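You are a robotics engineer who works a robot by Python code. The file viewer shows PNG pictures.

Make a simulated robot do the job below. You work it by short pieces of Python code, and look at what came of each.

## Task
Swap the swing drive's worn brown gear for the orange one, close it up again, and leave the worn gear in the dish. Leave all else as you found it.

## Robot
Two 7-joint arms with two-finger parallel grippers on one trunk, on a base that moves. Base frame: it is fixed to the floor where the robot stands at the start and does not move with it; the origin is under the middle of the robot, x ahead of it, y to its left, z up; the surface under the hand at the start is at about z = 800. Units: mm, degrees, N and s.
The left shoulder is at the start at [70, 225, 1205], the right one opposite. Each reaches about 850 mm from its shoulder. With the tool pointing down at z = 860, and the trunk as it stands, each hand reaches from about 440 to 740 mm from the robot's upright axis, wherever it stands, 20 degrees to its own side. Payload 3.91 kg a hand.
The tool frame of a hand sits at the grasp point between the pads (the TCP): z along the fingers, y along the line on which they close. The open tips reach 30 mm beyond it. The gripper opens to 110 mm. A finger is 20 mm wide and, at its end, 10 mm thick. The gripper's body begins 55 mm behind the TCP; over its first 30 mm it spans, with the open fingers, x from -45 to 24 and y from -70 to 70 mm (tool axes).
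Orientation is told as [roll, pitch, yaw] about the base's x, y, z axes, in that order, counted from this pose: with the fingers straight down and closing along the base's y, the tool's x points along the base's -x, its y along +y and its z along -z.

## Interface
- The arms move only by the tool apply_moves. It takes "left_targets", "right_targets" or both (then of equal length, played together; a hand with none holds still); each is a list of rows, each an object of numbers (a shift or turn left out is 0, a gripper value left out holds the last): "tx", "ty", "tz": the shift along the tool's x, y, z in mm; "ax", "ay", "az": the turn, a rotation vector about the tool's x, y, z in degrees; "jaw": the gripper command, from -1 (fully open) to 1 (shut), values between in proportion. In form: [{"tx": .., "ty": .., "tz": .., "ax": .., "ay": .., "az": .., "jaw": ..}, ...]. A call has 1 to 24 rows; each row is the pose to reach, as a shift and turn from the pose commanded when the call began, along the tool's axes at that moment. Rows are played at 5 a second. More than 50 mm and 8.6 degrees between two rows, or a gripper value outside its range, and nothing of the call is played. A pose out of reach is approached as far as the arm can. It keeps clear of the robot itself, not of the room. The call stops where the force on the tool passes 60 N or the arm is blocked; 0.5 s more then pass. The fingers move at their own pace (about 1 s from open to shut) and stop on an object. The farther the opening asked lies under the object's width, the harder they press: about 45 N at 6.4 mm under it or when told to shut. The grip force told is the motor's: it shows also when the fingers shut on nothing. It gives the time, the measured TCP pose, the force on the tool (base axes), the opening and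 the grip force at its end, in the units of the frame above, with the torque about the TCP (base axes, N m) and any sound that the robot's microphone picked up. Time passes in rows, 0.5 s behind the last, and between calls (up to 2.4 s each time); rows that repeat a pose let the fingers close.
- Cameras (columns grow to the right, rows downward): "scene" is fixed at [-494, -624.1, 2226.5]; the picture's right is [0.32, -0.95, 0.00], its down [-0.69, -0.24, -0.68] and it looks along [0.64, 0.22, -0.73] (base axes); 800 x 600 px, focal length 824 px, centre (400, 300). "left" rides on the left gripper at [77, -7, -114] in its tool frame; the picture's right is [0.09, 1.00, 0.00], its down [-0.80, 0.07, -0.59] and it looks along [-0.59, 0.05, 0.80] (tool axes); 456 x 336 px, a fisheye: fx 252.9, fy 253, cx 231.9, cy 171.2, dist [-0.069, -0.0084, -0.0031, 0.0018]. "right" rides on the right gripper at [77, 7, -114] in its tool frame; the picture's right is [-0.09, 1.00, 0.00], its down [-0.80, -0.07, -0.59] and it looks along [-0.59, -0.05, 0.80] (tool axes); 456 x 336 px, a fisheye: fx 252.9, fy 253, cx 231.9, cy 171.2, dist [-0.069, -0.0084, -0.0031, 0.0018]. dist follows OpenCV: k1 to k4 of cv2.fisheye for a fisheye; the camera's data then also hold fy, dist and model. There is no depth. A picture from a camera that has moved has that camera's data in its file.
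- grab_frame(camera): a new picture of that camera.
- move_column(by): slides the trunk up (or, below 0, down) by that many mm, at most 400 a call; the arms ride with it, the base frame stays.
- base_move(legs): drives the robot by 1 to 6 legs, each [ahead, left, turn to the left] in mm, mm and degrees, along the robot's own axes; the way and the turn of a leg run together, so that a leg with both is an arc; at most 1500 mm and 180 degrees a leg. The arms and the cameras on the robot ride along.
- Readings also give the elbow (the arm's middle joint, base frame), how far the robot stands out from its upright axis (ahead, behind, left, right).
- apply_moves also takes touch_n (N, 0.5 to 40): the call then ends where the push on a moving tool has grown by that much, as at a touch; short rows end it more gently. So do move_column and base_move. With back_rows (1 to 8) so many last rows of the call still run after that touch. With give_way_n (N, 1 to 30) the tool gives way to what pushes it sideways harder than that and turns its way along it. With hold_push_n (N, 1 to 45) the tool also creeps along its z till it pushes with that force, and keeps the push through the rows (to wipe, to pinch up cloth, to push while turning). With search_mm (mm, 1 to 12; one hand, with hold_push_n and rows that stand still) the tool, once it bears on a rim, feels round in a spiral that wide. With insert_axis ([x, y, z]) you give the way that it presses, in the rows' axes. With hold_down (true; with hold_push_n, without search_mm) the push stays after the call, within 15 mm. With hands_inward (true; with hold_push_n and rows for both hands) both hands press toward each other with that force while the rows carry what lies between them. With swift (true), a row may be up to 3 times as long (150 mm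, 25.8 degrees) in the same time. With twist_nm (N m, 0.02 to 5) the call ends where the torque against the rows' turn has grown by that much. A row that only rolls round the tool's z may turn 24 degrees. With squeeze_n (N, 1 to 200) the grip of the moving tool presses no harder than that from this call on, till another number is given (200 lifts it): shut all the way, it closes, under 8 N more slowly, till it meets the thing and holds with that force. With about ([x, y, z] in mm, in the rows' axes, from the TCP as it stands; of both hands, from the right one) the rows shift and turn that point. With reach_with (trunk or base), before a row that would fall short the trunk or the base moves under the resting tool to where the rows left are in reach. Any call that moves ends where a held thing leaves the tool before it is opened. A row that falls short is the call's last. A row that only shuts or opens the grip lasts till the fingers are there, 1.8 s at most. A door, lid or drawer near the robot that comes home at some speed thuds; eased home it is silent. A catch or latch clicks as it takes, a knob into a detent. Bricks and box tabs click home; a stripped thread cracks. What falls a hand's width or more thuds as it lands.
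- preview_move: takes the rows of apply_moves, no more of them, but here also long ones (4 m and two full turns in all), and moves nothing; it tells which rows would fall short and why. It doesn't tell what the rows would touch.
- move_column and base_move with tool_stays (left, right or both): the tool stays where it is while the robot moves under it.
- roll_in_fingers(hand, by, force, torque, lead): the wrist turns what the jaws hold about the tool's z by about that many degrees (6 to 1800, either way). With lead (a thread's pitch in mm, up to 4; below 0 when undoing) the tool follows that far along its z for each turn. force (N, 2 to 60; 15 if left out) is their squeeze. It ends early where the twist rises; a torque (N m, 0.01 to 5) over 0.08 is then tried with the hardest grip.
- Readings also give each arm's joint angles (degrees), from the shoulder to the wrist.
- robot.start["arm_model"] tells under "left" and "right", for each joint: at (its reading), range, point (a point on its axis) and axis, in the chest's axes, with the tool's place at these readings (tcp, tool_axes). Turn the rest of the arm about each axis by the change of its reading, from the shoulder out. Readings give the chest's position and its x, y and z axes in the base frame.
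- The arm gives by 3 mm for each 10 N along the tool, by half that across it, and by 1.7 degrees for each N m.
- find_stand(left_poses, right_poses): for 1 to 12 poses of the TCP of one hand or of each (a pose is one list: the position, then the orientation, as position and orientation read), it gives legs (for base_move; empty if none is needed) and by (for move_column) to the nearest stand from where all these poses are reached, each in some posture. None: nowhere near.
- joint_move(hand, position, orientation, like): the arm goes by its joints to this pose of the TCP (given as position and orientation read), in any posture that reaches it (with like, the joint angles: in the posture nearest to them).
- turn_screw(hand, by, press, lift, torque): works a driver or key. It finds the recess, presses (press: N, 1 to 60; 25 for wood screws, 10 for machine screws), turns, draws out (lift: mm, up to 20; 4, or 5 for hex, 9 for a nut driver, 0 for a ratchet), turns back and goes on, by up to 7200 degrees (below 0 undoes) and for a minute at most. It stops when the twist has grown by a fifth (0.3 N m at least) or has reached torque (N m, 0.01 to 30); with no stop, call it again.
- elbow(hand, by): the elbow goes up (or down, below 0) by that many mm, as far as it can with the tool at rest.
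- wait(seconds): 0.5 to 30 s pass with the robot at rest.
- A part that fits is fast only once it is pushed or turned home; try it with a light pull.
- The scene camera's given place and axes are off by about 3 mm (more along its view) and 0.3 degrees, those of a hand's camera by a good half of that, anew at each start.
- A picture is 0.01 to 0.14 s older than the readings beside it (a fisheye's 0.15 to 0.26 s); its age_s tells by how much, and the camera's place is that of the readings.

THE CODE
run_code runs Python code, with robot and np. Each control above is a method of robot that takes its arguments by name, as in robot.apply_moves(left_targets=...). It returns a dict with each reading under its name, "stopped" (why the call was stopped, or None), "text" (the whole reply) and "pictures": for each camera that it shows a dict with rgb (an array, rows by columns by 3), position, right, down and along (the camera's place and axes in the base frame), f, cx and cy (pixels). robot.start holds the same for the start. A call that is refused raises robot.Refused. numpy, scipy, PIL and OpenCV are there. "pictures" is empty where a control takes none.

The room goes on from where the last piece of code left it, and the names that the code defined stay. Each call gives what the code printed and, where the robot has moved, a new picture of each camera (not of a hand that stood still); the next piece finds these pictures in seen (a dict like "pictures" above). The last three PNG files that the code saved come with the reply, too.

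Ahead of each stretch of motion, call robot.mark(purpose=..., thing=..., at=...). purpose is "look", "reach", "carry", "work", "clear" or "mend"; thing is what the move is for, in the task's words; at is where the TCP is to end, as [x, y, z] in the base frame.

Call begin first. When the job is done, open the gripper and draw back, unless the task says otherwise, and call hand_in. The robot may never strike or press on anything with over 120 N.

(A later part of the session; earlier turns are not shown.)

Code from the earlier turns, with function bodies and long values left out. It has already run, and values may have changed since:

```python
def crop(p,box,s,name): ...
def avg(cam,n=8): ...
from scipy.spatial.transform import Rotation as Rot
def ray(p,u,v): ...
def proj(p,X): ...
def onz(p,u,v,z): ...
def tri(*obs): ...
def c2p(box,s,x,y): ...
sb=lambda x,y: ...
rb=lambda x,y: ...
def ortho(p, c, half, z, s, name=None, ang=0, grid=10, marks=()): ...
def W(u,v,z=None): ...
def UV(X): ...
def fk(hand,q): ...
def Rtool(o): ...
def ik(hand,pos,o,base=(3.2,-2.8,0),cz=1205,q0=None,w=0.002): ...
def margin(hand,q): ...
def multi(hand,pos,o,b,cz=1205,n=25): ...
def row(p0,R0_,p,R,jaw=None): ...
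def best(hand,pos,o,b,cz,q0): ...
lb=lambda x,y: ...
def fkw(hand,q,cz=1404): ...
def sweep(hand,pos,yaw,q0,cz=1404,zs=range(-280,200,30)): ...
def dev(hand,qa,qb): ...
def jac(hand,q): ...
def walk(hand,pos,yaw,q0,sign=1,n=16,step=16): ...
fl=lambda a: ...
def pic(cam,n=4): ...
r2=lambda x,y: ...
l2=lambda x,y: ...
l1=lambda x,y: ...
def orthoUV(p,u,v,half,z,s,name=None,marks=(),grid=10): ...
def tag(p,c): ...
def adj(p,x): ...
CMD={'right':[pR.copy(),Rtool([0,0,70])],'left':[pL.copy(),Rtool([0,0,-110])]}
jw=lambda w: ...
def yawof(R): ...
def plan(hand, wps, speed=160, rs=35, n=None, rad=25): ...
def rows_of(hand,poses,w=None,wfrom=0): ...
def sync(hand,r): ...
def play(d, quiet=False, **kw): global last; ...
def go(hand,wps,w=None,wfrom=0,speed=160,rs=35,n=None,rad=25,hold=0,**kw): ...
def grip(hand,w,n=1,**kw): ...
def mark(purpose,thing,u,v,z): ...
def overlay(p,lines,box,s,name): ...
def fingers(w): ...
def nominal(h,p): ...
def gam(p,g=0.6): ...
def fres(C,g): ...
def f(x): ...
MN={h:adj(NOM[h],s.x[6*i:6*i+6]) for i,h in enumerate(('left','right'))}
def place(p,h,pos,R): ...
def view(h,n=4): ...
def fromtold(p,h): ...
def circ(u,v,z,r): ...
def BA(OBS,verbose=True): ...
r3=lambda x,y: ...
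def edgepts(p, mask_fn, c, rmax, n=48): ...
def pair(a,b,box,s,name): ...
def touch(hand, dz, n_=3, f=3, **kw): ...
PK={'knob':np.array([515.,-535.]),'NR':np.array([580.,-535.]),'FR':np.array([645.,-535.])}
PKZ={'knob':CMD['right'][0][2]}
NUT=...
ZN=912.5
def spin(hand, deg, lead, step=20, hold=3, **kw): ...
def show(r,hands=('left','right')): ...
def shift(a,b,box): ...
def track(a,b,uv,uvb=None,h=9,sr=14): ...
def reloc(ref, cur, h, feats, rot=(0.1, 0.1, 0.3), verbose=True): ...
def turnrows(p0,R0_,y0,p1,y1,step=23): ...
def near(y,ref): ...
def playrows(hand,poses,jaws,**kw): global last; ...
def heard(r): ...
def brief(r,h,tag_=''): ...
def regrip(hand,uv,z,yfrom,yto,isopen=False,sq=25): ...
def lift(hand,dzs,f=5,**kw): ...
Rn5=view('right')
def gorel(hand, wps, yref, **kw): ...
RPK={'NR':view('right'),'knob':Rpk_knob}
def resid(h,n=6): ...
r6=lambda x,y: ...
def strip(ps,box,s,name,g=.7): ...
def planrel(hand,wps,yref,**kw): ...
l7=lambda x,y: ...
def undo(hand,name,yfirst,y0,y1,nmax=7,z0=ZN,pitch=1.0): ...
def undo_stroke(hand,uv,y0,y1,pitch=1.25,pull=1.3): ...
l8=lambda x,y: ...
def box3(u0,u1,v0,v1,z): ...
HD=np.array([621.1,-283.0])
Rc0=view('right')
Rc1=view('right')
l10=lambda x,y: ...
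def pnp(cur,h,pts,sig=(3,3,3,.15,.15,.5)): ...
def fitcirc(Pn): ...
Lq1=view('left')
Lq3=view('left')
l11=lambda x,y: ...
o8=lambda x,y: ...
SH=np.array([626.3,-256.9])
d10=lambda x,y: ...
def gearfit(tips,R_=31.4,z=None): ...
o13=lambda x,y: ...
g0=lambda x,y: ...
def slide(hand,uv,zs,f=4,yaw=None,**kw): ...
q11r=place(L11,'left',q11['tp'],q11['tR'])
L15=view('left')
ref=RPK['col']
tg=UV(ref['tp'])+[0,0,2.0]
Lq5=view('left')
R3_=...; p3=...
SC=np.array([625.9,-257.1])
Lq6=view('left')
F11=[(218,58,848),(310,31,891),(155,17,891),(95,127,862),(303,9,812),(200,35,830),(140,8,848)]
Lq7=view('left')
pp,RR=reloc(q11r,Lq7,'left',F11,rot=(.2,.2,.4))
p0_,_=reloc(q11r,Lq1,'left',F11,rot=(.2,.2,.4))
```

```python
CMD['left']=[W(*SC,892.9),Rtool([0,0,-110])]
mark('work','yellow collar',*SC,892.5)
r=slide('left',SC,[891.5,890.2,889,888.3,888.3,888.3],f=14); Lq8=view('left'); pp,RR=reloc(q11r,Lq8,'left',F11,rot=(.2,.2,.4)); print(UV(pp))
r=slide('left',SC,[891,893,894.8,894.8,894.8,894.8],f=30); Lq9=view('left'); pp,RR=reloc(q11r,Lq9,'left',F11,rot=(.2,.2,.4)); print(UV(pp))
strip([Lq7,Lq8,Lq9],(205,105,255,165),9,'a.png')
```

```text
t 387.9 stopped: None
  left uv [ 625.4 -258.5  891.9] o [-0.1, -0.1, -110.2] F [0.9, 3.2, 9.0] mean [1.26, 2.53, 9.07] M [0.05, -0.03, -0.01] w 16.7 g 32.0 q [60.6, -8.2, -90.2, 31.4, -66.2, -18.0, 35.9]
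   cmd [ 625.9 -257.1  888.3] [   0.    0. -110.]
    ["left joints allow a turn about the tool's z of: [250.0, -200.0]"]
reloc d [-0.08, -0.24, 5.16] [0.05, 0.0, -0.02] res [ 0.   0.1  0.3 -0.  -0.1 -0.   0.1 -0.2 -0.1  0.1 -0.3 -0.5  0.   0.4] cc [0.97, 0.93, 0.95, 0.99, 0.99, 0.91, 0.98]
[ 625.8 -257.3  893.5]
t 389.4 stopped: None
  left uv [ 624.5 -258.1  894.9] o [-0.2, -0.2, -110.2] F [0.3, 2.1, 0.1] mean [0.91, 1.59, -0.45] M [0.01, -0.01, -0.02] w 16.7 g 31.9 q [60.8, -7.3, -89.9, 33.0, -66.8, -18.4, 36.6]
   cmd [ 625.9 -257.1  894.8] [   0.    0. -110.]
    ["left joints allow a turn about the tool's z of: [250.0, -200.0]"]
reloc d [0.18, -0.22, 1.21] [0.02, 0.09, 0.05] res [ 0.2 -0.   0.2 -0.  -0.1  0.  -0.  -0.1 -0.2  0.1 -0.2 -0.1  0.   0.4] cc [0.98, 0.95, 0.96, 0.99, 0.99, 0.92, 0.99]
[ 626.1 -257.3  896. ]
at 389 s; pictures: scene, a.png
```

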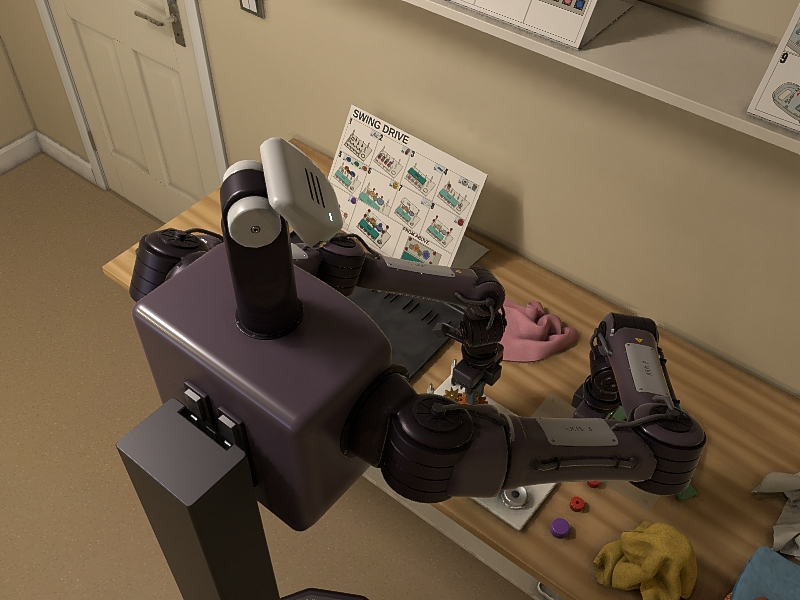

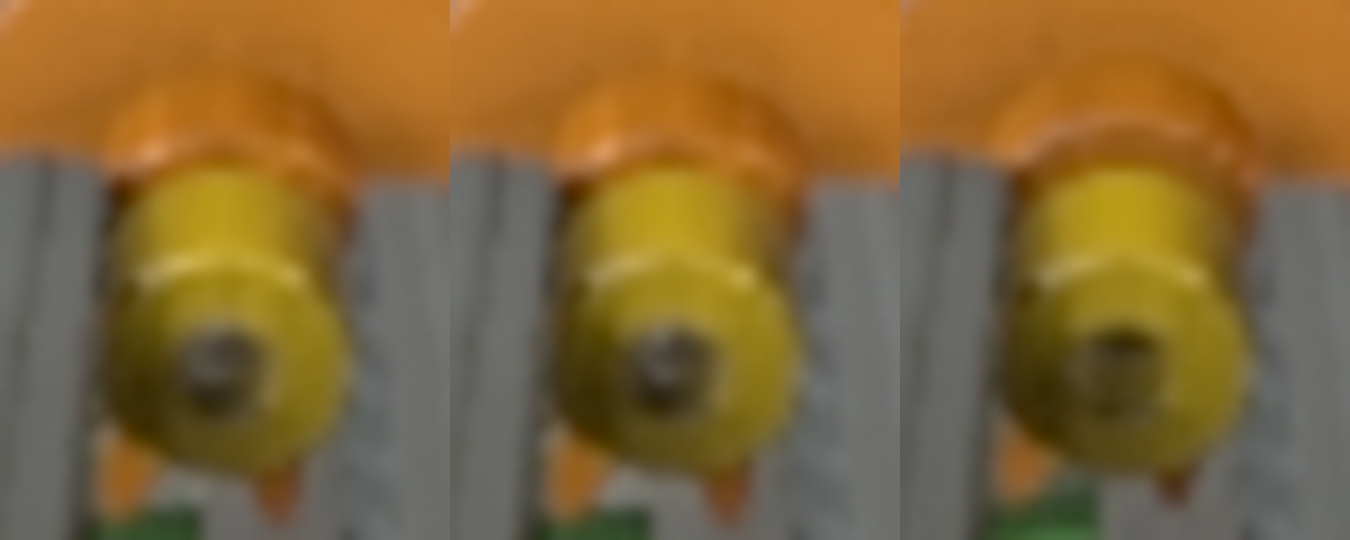

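```python
mark('work','yellow collar',*SC,895)
r=playrows('left',[tuple(CMD['left'])]*2,[25,0],squeeze_n=45); brief(r,'left','regrip')
Lq10=view('left')
r=slide('left',SC,[893,891,889,887,886,886,886],f=24); Lq11=view('left'); pp,RR=reloc(q11r,Lq11,'left',F11,rot=(.2,.2,.4)); print(UV(pp))
strip([Lq8,Lq10,Lq11],(205,105,255,165),9,'a.png')
```

```text
regrip t 390.9 [ 625.2 -258.8  895.8] yaw -110.3 F [0.0, -0.28, 0.27] Mz 0.02 w 16.5 g 45.5 J7 36.8 []
t 392.6 stopped: None
  left uv [ 625.4 -258.9  895.7] o [-0.1, -0.2, -110.4] F [-0.9, 2.9, 20.8] mean [-1.37, 2.05, 20.93] M [0.13, 0.11, 0.0] w 16.5 g 45.2 q [60.9, -8.3, -89.9, 31.1, -66.6, -17.9, 35.6]
   cmd [ 625.9 -257.1  886. ] [   0.    0. -110.]
    ["left joints allow a turn about the tool's z of: [250.0, -210.0]"]
reloc d [0.21, -0.46, 10.68] [0.02, 0.03, -0.05] res [ 0.2  0.   0.2 -0.  -0.1 -0.   0.  -0.2 -0.1  0.1 -0.2 -0.1  0.   0.4] cc [0.98, 0.96, 0.96, 0.99, 0.99, 0.92, 0.99]
[ 626.1 -257.6  896.7]
at 393 s; pictures: scene, a.png
```

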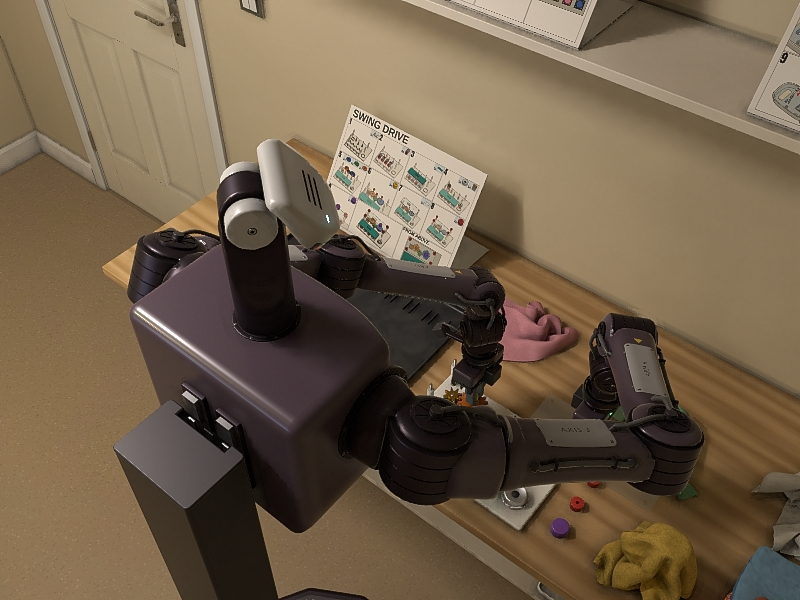

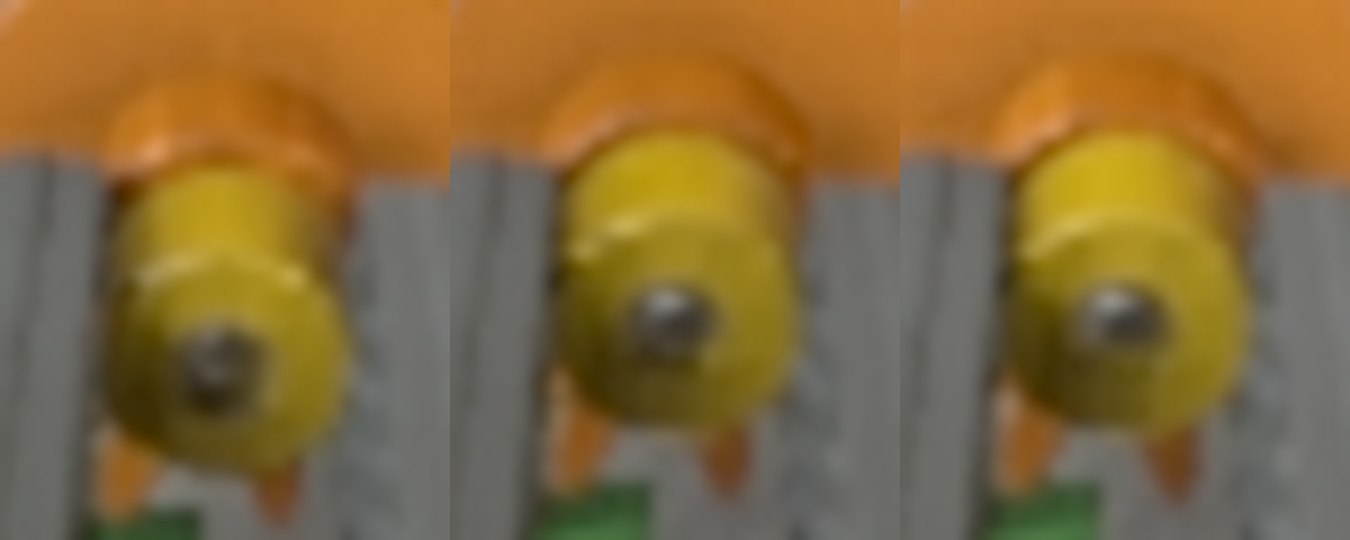

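```python
r=slide('left',SC,[890,894,897,897,897,897],f=40); Lq12=view('left'); pp,RR=reloc(q11r,Lq12,'left',F11,rot=(.2,.2,.4)); print(UV(pp))
strip([Lq11,Lq12],(205,105,255,165),9,'a.png')
```

```text
t 393.9 stopped: None
  left uv [ 624.4 -258.   896.2] o [-0.1, -0.3, -110.4] F [-0.1, -1.4, 0.0] mean [-0.04, -0.78, -0.16] M [0.0, 0.01, 0.01] w 16.5 g 44.4 q [60.9, -6.5, -89.5, 34.6, -67.0, -18.8, 37.1]
   cmd [ 625.9 -257.1  897. ] [   0.    0. -110.]
    ["left joints allow a turn about the tool's z of: [250.0, -200.0]"]
reloc d [-0.0, -0.35, 1.35] [-0.1, 0.07, -0.01] res [ 0.  -0.1  0.1 -0.  -0.1 -0.  -0.  -0.  -0.1  0.1  0.  -0.1 -0.   0.4] cc [0.97, 0.96, 0.97, 0.99, 0.99, 0.94, 0.99]
[ 625.9 -257.4  898.3]
at 394 s; pictures: scene, a.png
```

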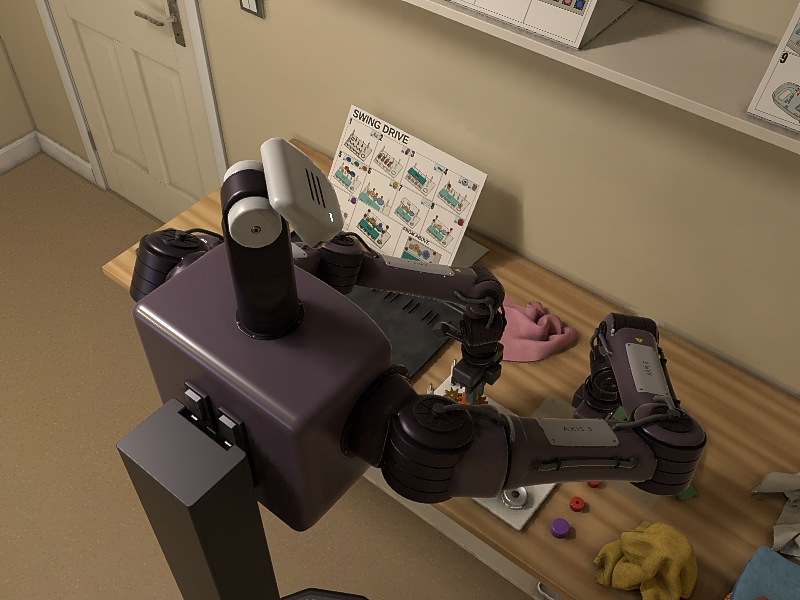

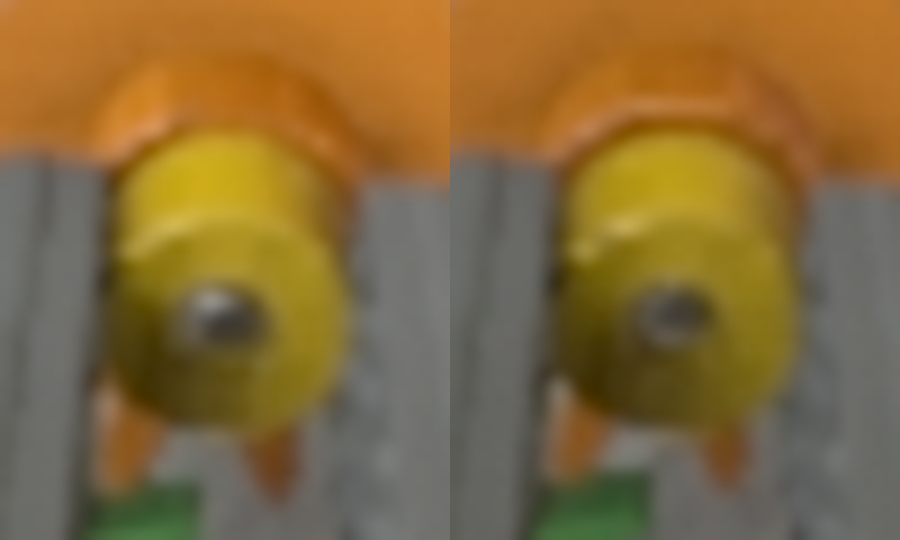

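```python
mark('clear','yellow collar',621,-120,975)
R_=CMD['left'][1]
r=playrows('left',[(W(*SC,895.2),R_)]*2,[None,32]); brief(r,'left')
b=planrel('left',[(*SC,965,250),(621,-120,975,250)],250,n=13,rad=35)
a=[tuple(CMD['right'])]*6+planrel('right',[(*HD,980,69.8),(*HD,940,69.8)],70,n=15,rad=35)
b=b+[b[-1]]*8
print('gap',[int(UV(q[0])[1]-10-(UV(p[0])[1]+120)) for p,q in zip(a,b)])
mark('carry','clear cover',*HD,913)
r=play({'right':(a,None,0),'left':(b,90,6)})
Rc2=view('right'); Lc2=view('left')
pair(gam(Rc1,.8),gam(Rc2,.8),(140,0,380,200),2.8,'a.png'); crop(gam(Lc2,.8),(160,110,310,210),8,'b.png')
```

```text
t 395.6 [ 624.1 -257.8  895.4] yaw -110.3 F [-0.1, 0.2, -0.3] Mz 0.02 w 31.5 g 0.0 J7 36.9 []
gap [118, 118, 118, 120, 131, 148, 163, 172, 173, 170, 167, 156, 139, 118, 96, 75, 54, 36, 33, 33, 33]
t 401.0 stopped: None
  right uv [ 620.9 -286.7  939.4] o [0.1, -0.5, 69.6] F [0.0, -0.1, -1.4] mean None M [0.02, 0.02, -0.02] w 12.9 g 45.4 q [69.2, 11.9, -97.9, 61.7, -69.0, -12.0, 49.0]
  left uv [ 620.4 -122.2  974. ] o [0.1, -0.2, -110.3] F [-0.1, 0.2, -0.5] mean None M [-0.03, 0.0, -0.01] w 90.2 g 0.1 q [69.0, 24.0, -90.6, 72.9, -74.9, -15.6, 47.0]
   cmd [ 621.1 -283.   940. ] [ 0.   0.  69.8]
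   cmd [ 621. -120.  975.] [   0.    0. -110.]
    ["left joints allow a turn about the tool's z of: [250.0, -130.0]", "right joints allow a turn about the tool's z of: [260.0, -250.0]"]
at 401 s; pictures: scene, right, left, a.png, b.png
```

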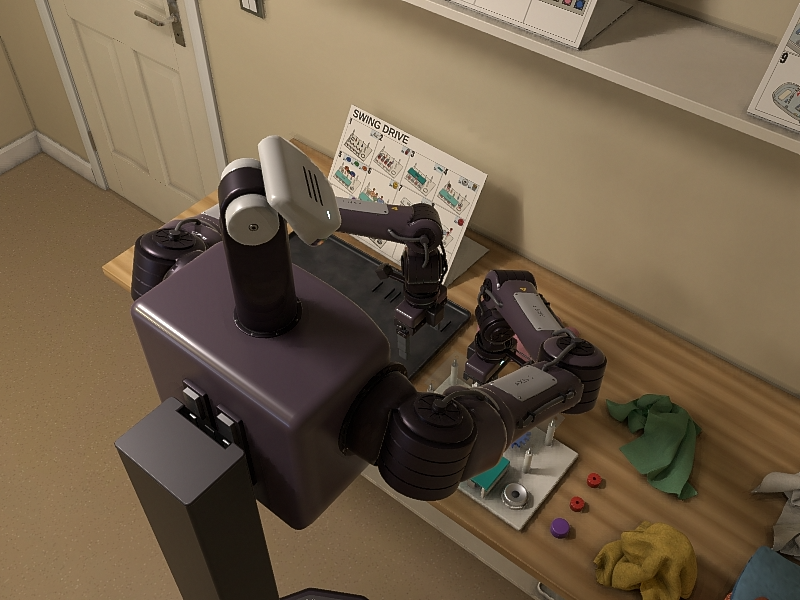

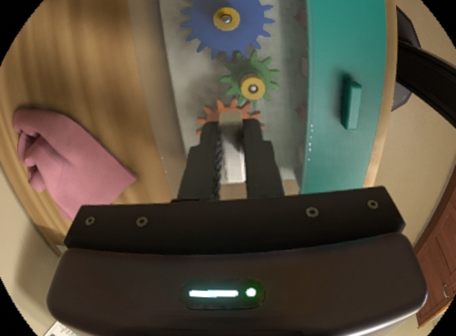

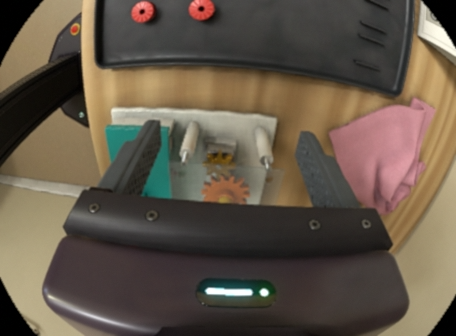

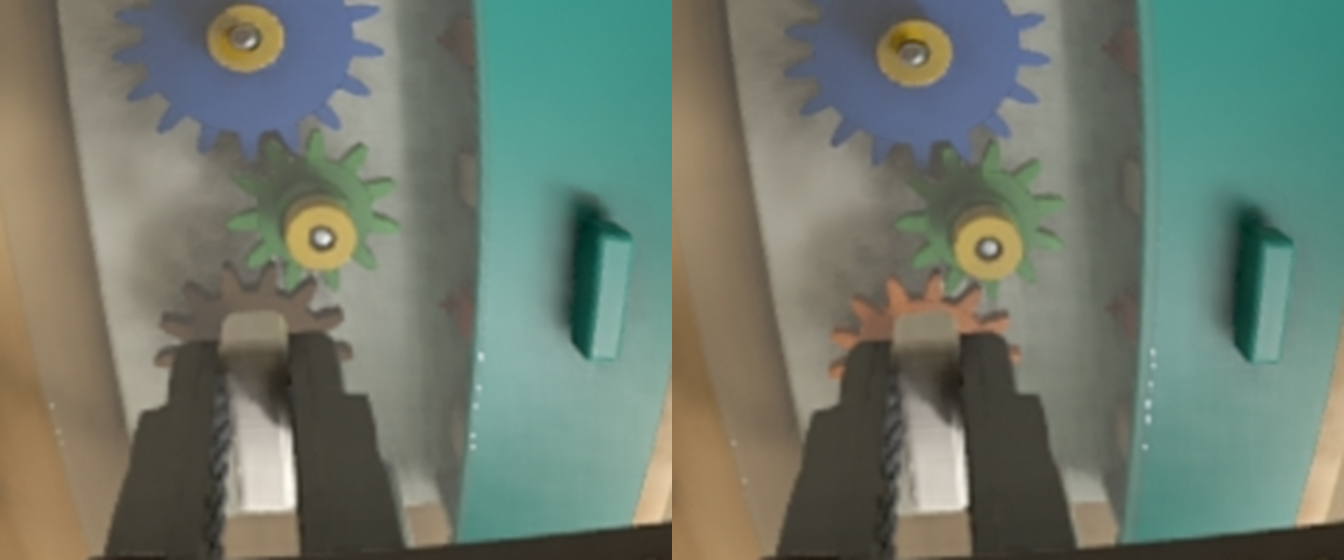

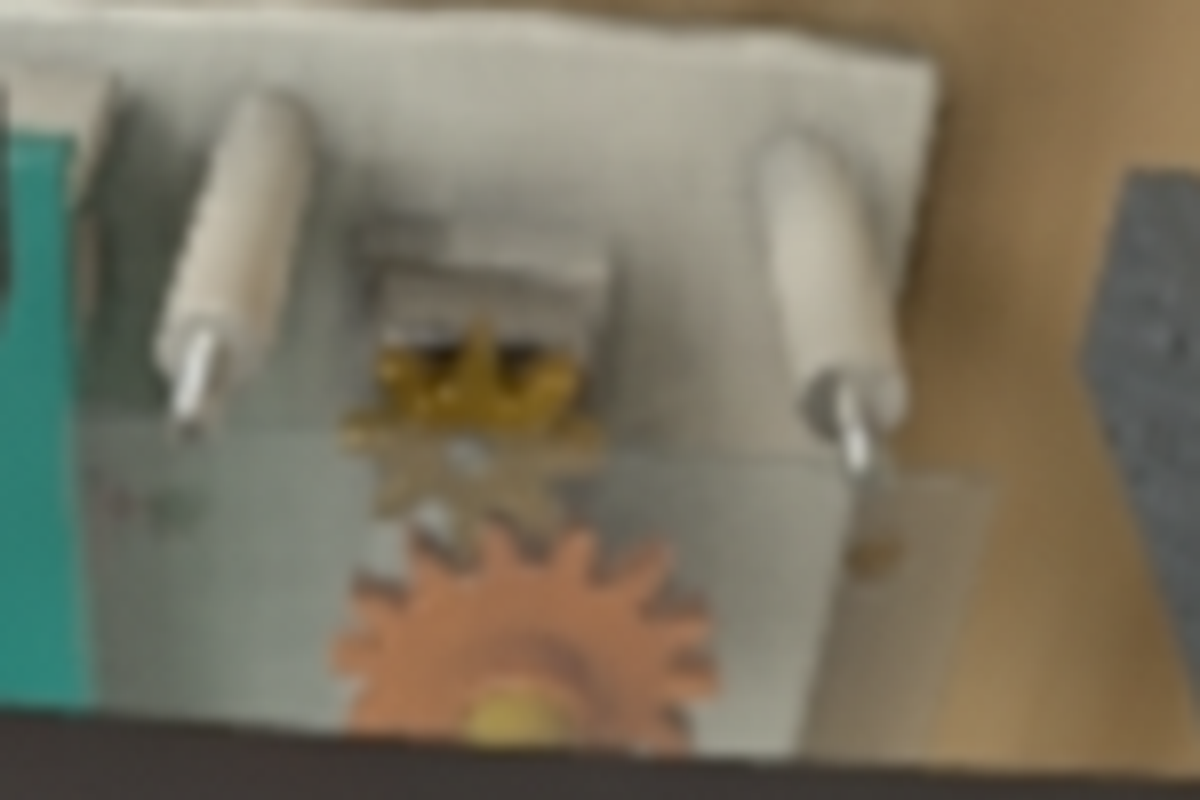

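```python
FC=[(227,13,873),(255,85,873),(356,82,864),(354,126,864),(303,108,815),(304,15,815),(188,22,849),(270,16,849),(306,186,848)]
pp,RR=reloc(Rc1,Rc2,'right',FC,rot=(.3,.3,.5)); print(UV(pp),yawof(RR))
print('handle in hand',shift(Rc1,Rc2,(220,108,246,186)))
CMD['right']=[pp,RR]
HC=np.array([620.6,-283.0])
r=go('right',[(*HC,931.5,69.8)],speed=25,n=4)
Rc3=view('right'); Lc3=view('left')
pp,RR=reloc(Rc1,Rc3,'right',FC,rot=(.3,.3,.5)); print(UV(pp),yawof(RR))
pair(gam(Rc1,.8),gam(Rc3,.8),(140,0,380,200),2.8,'a.png'); crop(gam(Lc3,.8),(160,110,310,210),8,'b.png')
```

```text
reloc d [-0.71, -4.36, -1.77] [0.24, 0.17, -0.34] res [-0.2 -0.2  0.3  0.  -0.1 -0.1  0.1  0.   0.5  0.3  0.1  0.2 -0.  -0.5 -0.4  1.2 -0.2 -0.4] cc [0.85, 0.94, 1.0, 0.99, 0.99, 0.99, 0.98, 0.97, 0.98]
[ 620.4 -287.4  938.2] [ 0.2 -0.2 69.5]
handle in hand [0.03, -0.01, 0.99]
t 402.3 stopped: None
  right uv [ 620.1 -283.1  931.7] o [0.0, 0.0, 70.3] F [-0.1, 0.0, 0.4] mean None M [-0.05, 0.04, 0.03] w 12.9 g 44.6 q [68.7, 10.6, -98.6, 59.9, -68.4, -12.2, 48.1]
   cmd [ 620.6 -283.   931.5] [ 0.   0.  69.8]
    ["right joints allow a turn about the tool's z of: [250.0, -250.0]"]
reloc d [0.25, -1.79, 0.41] [0.04, -0.21, 0.31] res [-0.1  0.1  0.1 -0.1  0.1  0.1 -0.1 -0.2 -0.1 -0.3 -0.2 -0.1  0.1 -0.8  0.   1.3  0.1  2.5] cc [0.92, 0.98, 1.0, 0.99, 0.99, 0.99, 0.99, 0.98, 0.98]
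[ 620.9 -284.8  931.9] [-0.2 -0.1 70.1]
at 402 s; pictures: scene, right, a.png, b.png
```

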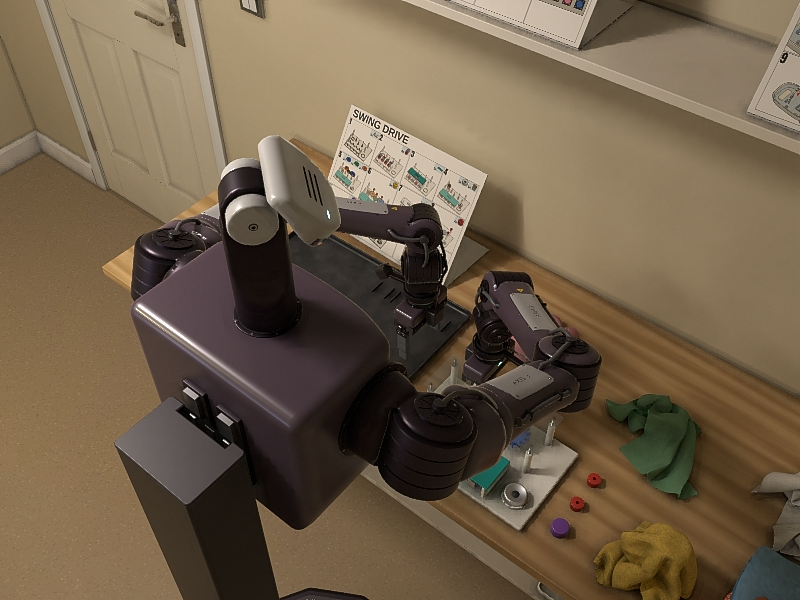

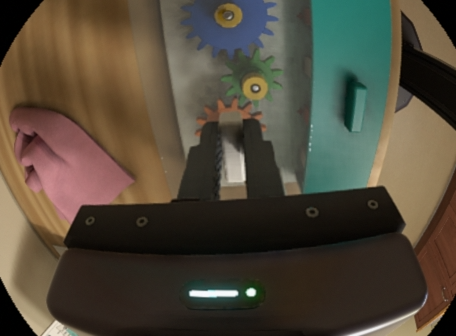

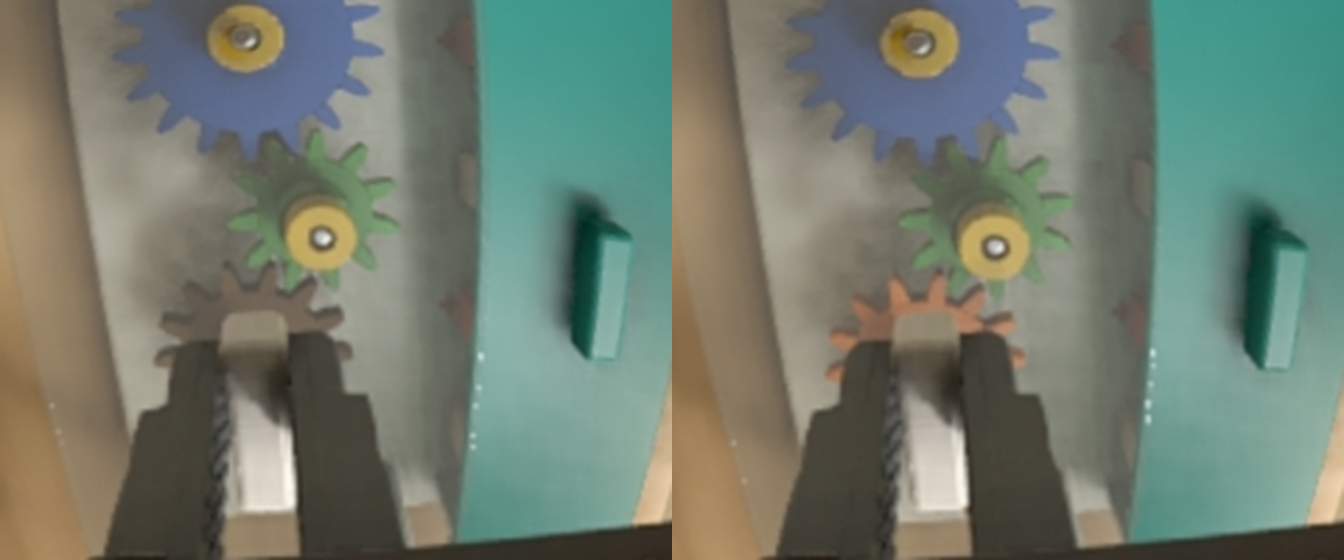

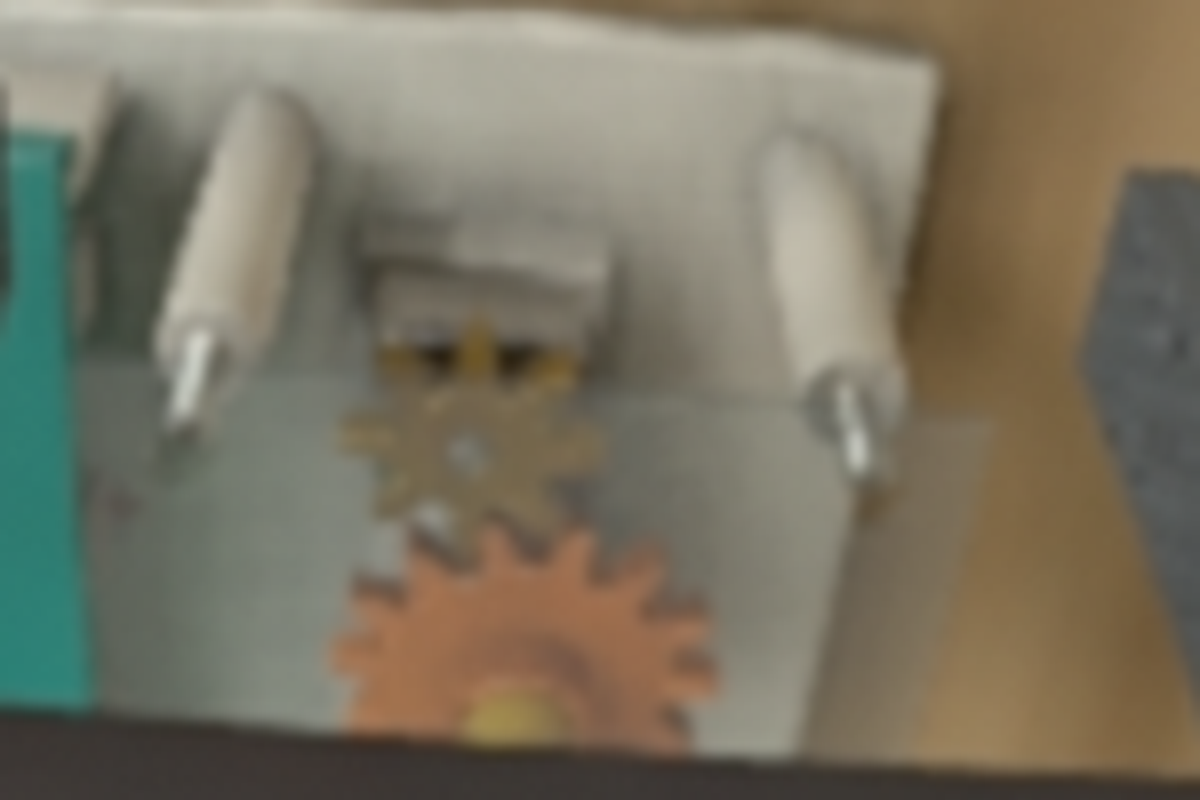

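```python
FC=[(227,13,873),(255,85,873),(356,82,864),(354,126,864),(303,108,815),(304,15,815)]
pp,RR=reloc(Rc1,Rc3,'right',FC,rot=(.2,.2,.5)); print(UV(pp),yawof(RR))
CMD['right']=[pp,Rot.from_euler('z',0.2,degrees=True).as_matrix()@CMD['right'][1]]
HC=np.array([620.6,-283.6])
r=slide('right',HC,[930.5,929,927.5,926,924,921.5,919,916.5,914.5,913,911.5,910],f=5,yaw=69.8)
Rc4=view('right'); Lc4=view('left')
FC0=[(227,15,873),(258,96,873),(368,92,864),(366,138,864),(309,118,815),(309,17,815)]
pp,RR=reloc(Rc0,Rc4,'right',FC0,rot=(.2,.2,.5)); print(UV(pp),yawof(RR))
pair(gam(Rc0,.8),gam(Rc4,.8),(140,0,380,200),2.8,'a.png'); crop(gam(Lc4,.8),(160,110,310,210),8,'b.png')
```

```text
reloc d [0.33, -1.54, 0.13] [-0.09, -0.09, 0.34] res [-0.1  0.   0.1 -0.1  0.2  0.2  0.  -0.  -0.1 -0.1 -0.2  0. ] cc [0.92, 0.98, 1.0, 0.99, 0.99, 0.99]
[ 620.9 -284.5  931.6] [-0.1  0.1 70.1]
t 405.2 stopped: stopped in row 12 (right hand): the force on the tool changed by as much as was asked; the commanded pose now lies on the row's line, as far along as the tool got
  right uv [ 621.4 -283.   913.5] o [0.0, 0.1, 69.7] F [-1.9, 0.5, -0.8] mean None M [-0.12, 0.06, -0.25] w 12.9 g 44.6 q [67.0, 8.9, -99.4, 56.1, -66.4, -12.0, 46.5]
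   cmd [ 621.4 -283.   913.5] [ 0.   0.1 69.7]
    ["right joints allow a turn about the tool's z of: [250.0, -250.0]", "stopped in row 12 (right hand): the force on the tool changed by as much as was asked; the commanded pose now lies on the row's line, as far along as the tool got"]
reloc d [0.06, -0.18, 0.15] [0.03, -0.01, -0.09] res [-0.   0.   0.1 -0.  -0.  -0.  -0.1 -0.1 -0.   0.5  0.1 -0.1] cc [0.92, 0.97, 1.0, 1.0, 0.95, 0.99]
[ 620.7 -283.8  913.6] [ 0.  -0.  69.7]
at 405 s; pictures: scene, right, a.png, b.png
```

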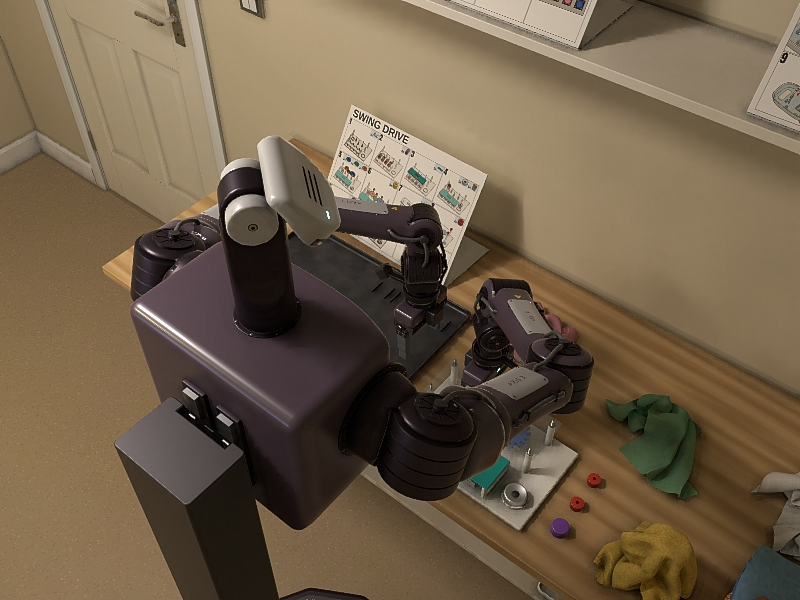

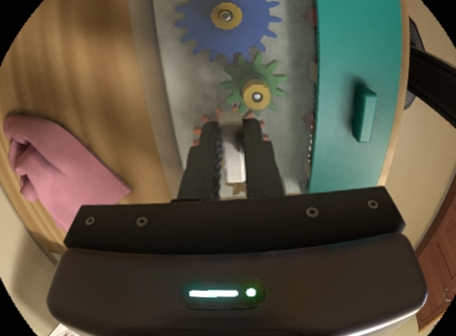

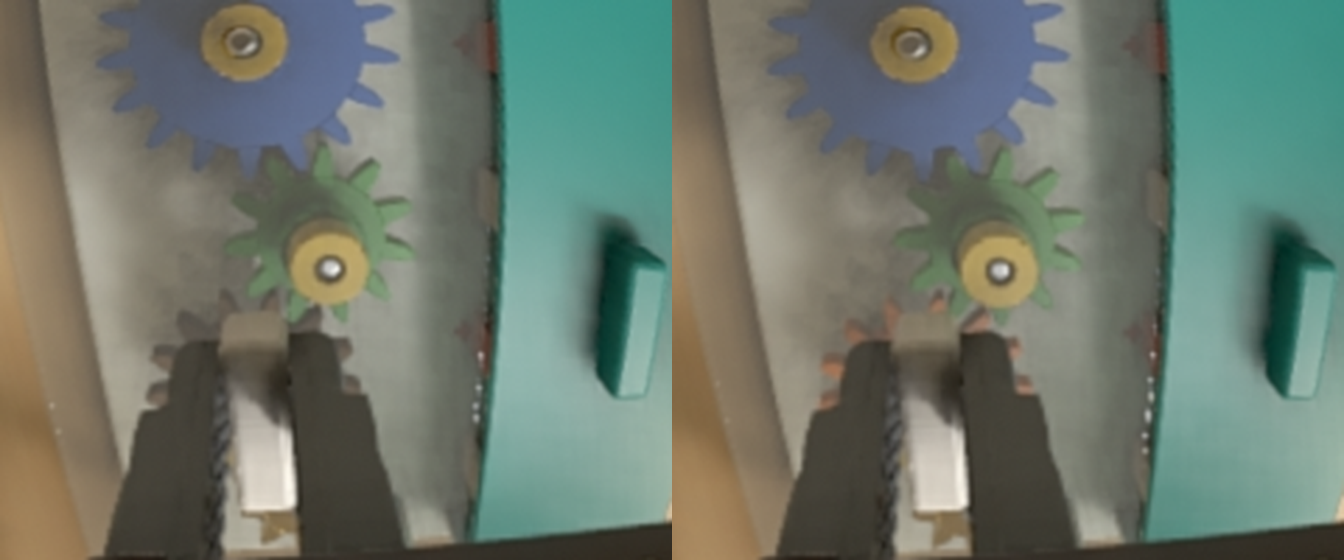

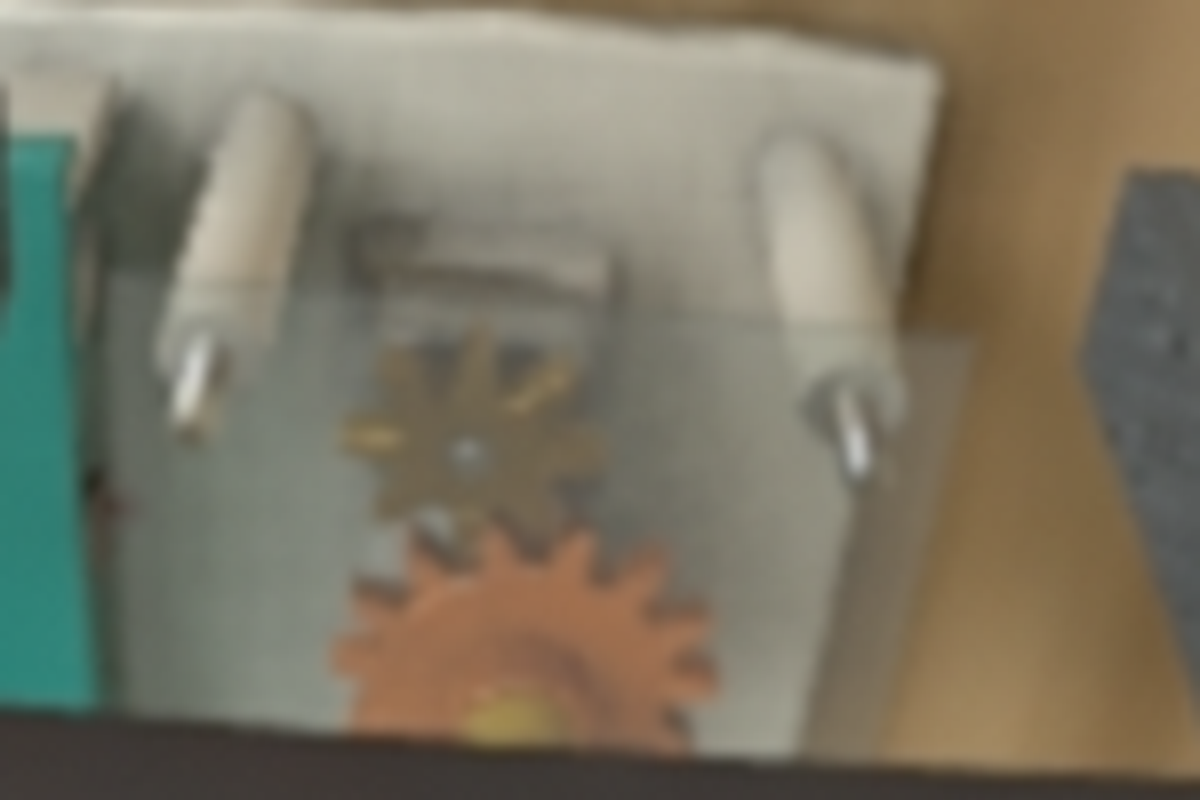

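```python
CMD['right']=[pp-[0,0,0.3],Rtool([0,0,69.75])]
mark('clear','clear cover',*HD,960)
r=grip('right',38,quiet=True); Rc5=view('right')
# left hand: take the small drift of the readings out of the book-kept pose
CMD['left'][0]=CMD['left'][0]+W(-0.8,-1.2,-0.8)
mark('reach','near right red nut',*PK['NR'],833)
a=planrel('right',[(*HD,960,72),(*PK['NR'],950,112),(*PK['NR'],856,120)],70,speed=180,rad=30)
b=planrel('left',[(*PK['NL'],950,210),(*PK['NL'],858,200)],250,n=len(a),rad=30)
r=play({'right':(a,None,0),'left':(b,38,0)})
Rp1=view('right'); Lp1=view('left')
pair(gam(RPK['NR'],.8),gam(Rp1,.8),(0,60,456,260),1.6,'a.png'); pair(gam(RPK['NL'],.8),gam(Lp1,.8),(0,60,456,260),1.6,'b.png')
```

```text
t 409.4 stopped: None
  right uv [ 580.4 -534.4  856. ] o [0.1, 0.2, 119.7] F [-0.5, 0.2, 0.5] mean None M [0.0, -0.05, -0.02] w 38.3 g 0.1 q [66.0, 40.7, -111.7, 68.7, -48.7, -4.7, -20.1]
  left uv [516.6 -34.5 855.7] o [0.2, -0.1, -160.4] F [0.3, 2.0, 0.1] mean None M [-0.04, -0.01, -0.01] w 37.7 g 0.0 q [60.1, 39.3, -105.7, 84.8, -52.3, -19.5, -8.0]
   cmd [ 580. -535.  856.] [  0.   0. 120.]
   cmd [515. -35. 858.] [   0.    0. -160.]
    ["left joints allow a turn about the tool's z of: [180.0, -350.0]", "right joints allow a turn about the tool's z of: [360.0, -170.0]"]
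at 409 s; pictures: scene, right, left, a.png, b.png
```

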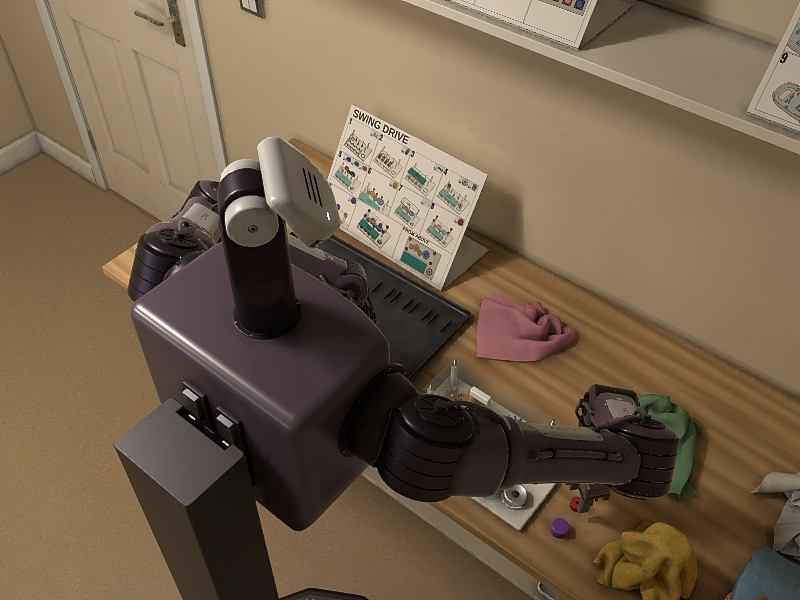

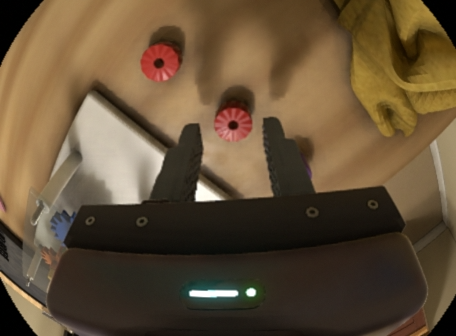

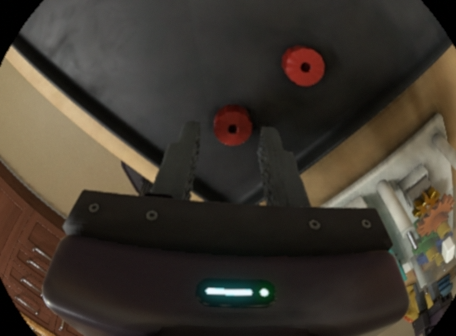

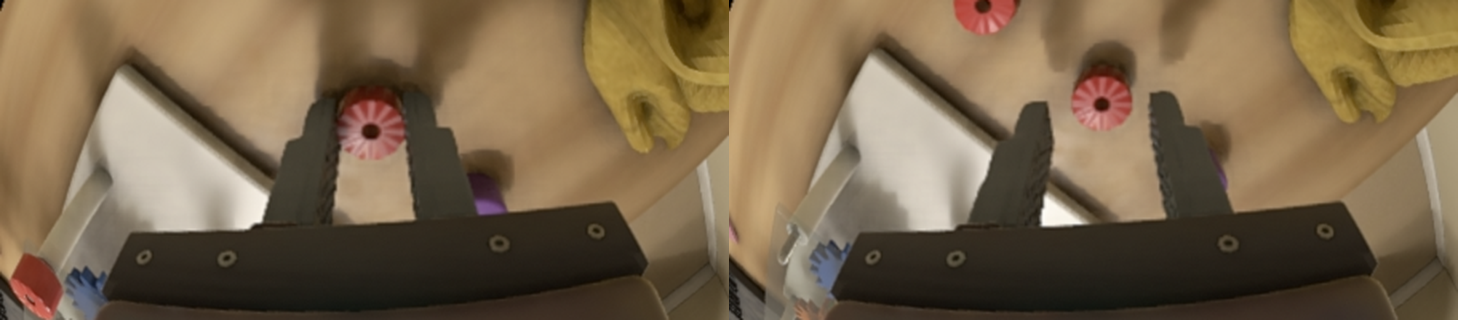

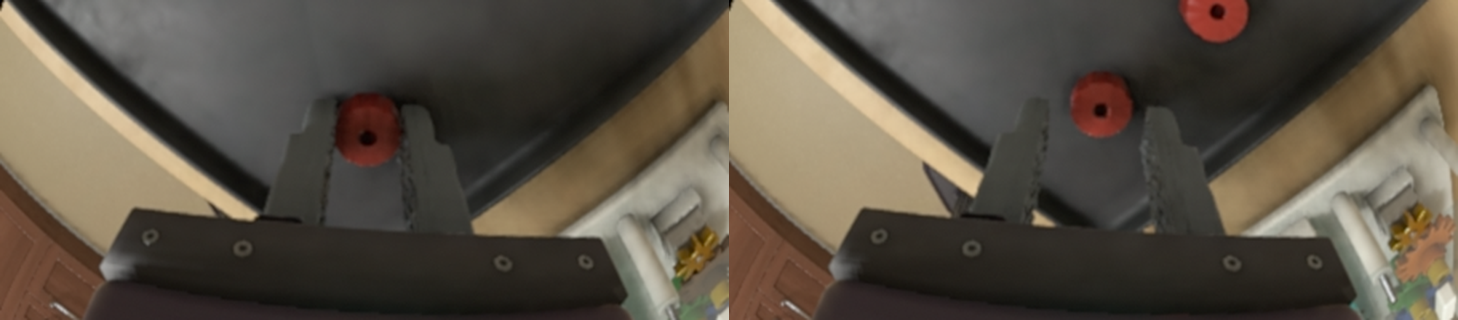

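```python
def hole(p,c,rad=7):
    I=np.asarray(p['rgb'],float)[...,0]; c=np.array(c,float)
    for it in range(5):
        Y,X=np.mgrid[:I.shape[0],:I.shape[1]]; d=np.hypot(X-c[0],Y-c[1])
        bg=np.percentile(I[(d>rad)&(d<rad+3)],30); lo=np.percentile(I[d<rad],10)
        w=np.clip((bg*.85+lo*.15-I)/(bg-lo)/.55,0,1)*(d<rad); c=np.array([(w*X).sum(),(w*Y).sum()])/w.sum()
    return c
for h,p,cs in [('right',Rp1,[(233,125),(159,63)]),('left',Lp1,[(232,129),(305,67)])]:
    hs=[hole(p,c,6.5) for c in cs]; print(h,hs)
    for z in (39,41,43,45):
        X=[onz(MN[h],*c,z) for c in hs]; print('  ',z,X[0].round(2),round(np.linalg.norm(X[0]-X[1]),1))
for n,h,c in [('NR','right',(232,142)),('FR','right',(232,144)),('NL','left',(230,146)),('FL','left',(230,145))]:
    c=hole(RPK[n],c,7.5); zt=PKZ[n]-(812.5 if h=='right' else 816.2); print(n,c,onz(MN[h],*c,zt))
```

```text
right [array([232.8, 124.8]), array([158.5,  62.9])]
   39 [ 1.3  0.7 39. ] 64.0
   41 [ 0.3  0.6 41. ] 64.9
   43 [-0.7  0.5 43. ] 65.7
   45 [-1.6  0.4 45. ] 66.6
left [array([231.9, 128.5]), array([305.,  67.])]
   39 [ 1.5  1.4 39. ] 64.3
   41 [ 0.5  1.4 41. ] 65.1
   43 [-0.5  1.5 43. ] 66.0
   45 [-1.5  1.6 45. ] 66.8
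NR [231.6 141.8] [-1.  -0.3 20.5]
FR [231.7 144.1] [-1.7 -0.3 18.9]
NL [229.2 145.8] [-1.1 -0.1 20.2]
FL [229.5 145. ] [-1.3  0.1 21.4]
at 409 s; pictures: none, as the robot has not moved
```

```python
def rel(hand,d,n):
    p0,R=CMD[hand]; s=(1-np.cos(np.pi*np.arange(1,n+1)/n))/2; return [(p0+R@np.array(d)*t,R) for t in s]
r=play({'right':(rel('right',[1.1,0.8,22.0],4),None,0),'left':(rel('left',[1.6,1.4,20.7],4),None,0)})
r=play({'right':([tuple(CMD['right'])]*2,0,0),'left':([tuple(CMD['left'])]*2,0,0)},squeeze_n=20)
Rp2=view('right'); Lp2=view('left'); print(hole(Rp2,(232,143),7.5),hole(Lp2,(229.5,145),7.5))
mark('carry','near right red nut',*NUT['NR'],ZN+4)
c=UV(CMD['right'][0]); cl=UV(CMD['left'][0])
a=planrel('right',[(c[0],c[1],950,165),(*NUT['NR'],955,250),(*NUT['NR'],933,265)],120,speed=170,rs=40,rad=25)
b=planrel('left',[(cl[0],cl[1],945,245),(570,-125,955,335),(575,-140,950,345)],200,n=len(a),rs=40,rad=25)
r=play({'right':(a,None,0),'left':(b,None,0)})
Rp3=view('right')
pair(gam(Rn5,.8),gam(Rp3,.8),(110,0,370,190),2.7,'a.png')
```

```text
t 410.6 stopped: None
  right uv [ 581.4 -536.   833.6] o [0.1, 0.2, 120.2] F [-0.1, -0.3, -0.4] mean None M [0.03, 0.04, 0.02] w 38.3 g 0.1 q [64.4, 37.8, -114.1, 63.9, -45.5, -2.6, -20.8]
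  left uv [518.3 -34.9 837.1] o [0.2, -0.1, -160.4] F [-0.2, -1.2, 0.1] mean None M [0.03, 0.0, 0.0] w 37.7 g 0.1 q [58.2, 37.1, -106.2, 80.6, -49.9, -18.9, -9.8]
   cmd [ 580.3 -536.3  834. ] [  0.   0. 120.]
   cmd [517.1 -35.  837.3] [   0.    0. -160.]
    ["left joints allow a turn about the tool's z of: [180.0, -350.0]", "right joints allow a turn about the tool's z of: [360.0, -170.0]"]
t 412.3 stopped: None
  right uv [ 581.1 -536.   834.3] o [-0.3, 0.0, 120.1] F [-0.2, 0.3, 0.1] mean [-0.01, 0.15, -0.07] M [-0.01, 0.01, -0.04] w 25.1 g 17.7 q [64.3, 37.9, -114.0, 64.0, -45.3, -2.4, -20.9]
  left uv [517.7 -34.7 836.7] o [0.0, 0.0, -160.4] F [-0.2, 1.0, 0.4] mean [-0.16, 0.1, 0.34] M [0.02, 0.04, 0.02] w 24.8 g 16.7 q [58.2, 37.0, -106.3, 80.5, -50.1, -19.1, -9.7]
   cmd [ 580.3 -536.3  834. ] [  0.   0. 120.]
   cmd [517.1 -35.  837.3] [   0.    0. -160.]
    ["left joints allow a turn about the tool's z of: [180.0, -350.0]", "right joints allow a turn about the tool's z of: [360.0, -170.0]"]
[231.8 144.6] [229.  146.7]
t 417.3 stopped: None
  right uv [ 580.5 -418.7  933.4] o [-0.1, 0.0, -95.1] F [0.5, -0.4, 0.0] mean None M [-0.04, -0.01, -0.01] w 25.1 g 16.8 q [85.3, 29.9, -126.7, 85.4, -50.6, -1.2, -138.9]
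  left uv [ 575.5 -140.8  950.3] o [-0.2, 0.0, -15.4] F [-0.3, -0.9, -0.8] mean None M [0.01, -0.02, 0.0] w 24.8 g 17.4 q [62.3, 24.9, -87.7, 79.4, -75.0, -22.6, 146.0]
   cmd [ 579.4 -419.6  933. ] [  0.   0. -95.]
   cmd [ 575. -140.  950.] [  0.   0. -15.]
    ["left joints allow a turn about the tool's z of: [350.0, -30.0]", "right joints allow a turn about the tool's z of: [340.0, -40.0]"]
at 417 s; pictures: scene, right, left, a.png
```

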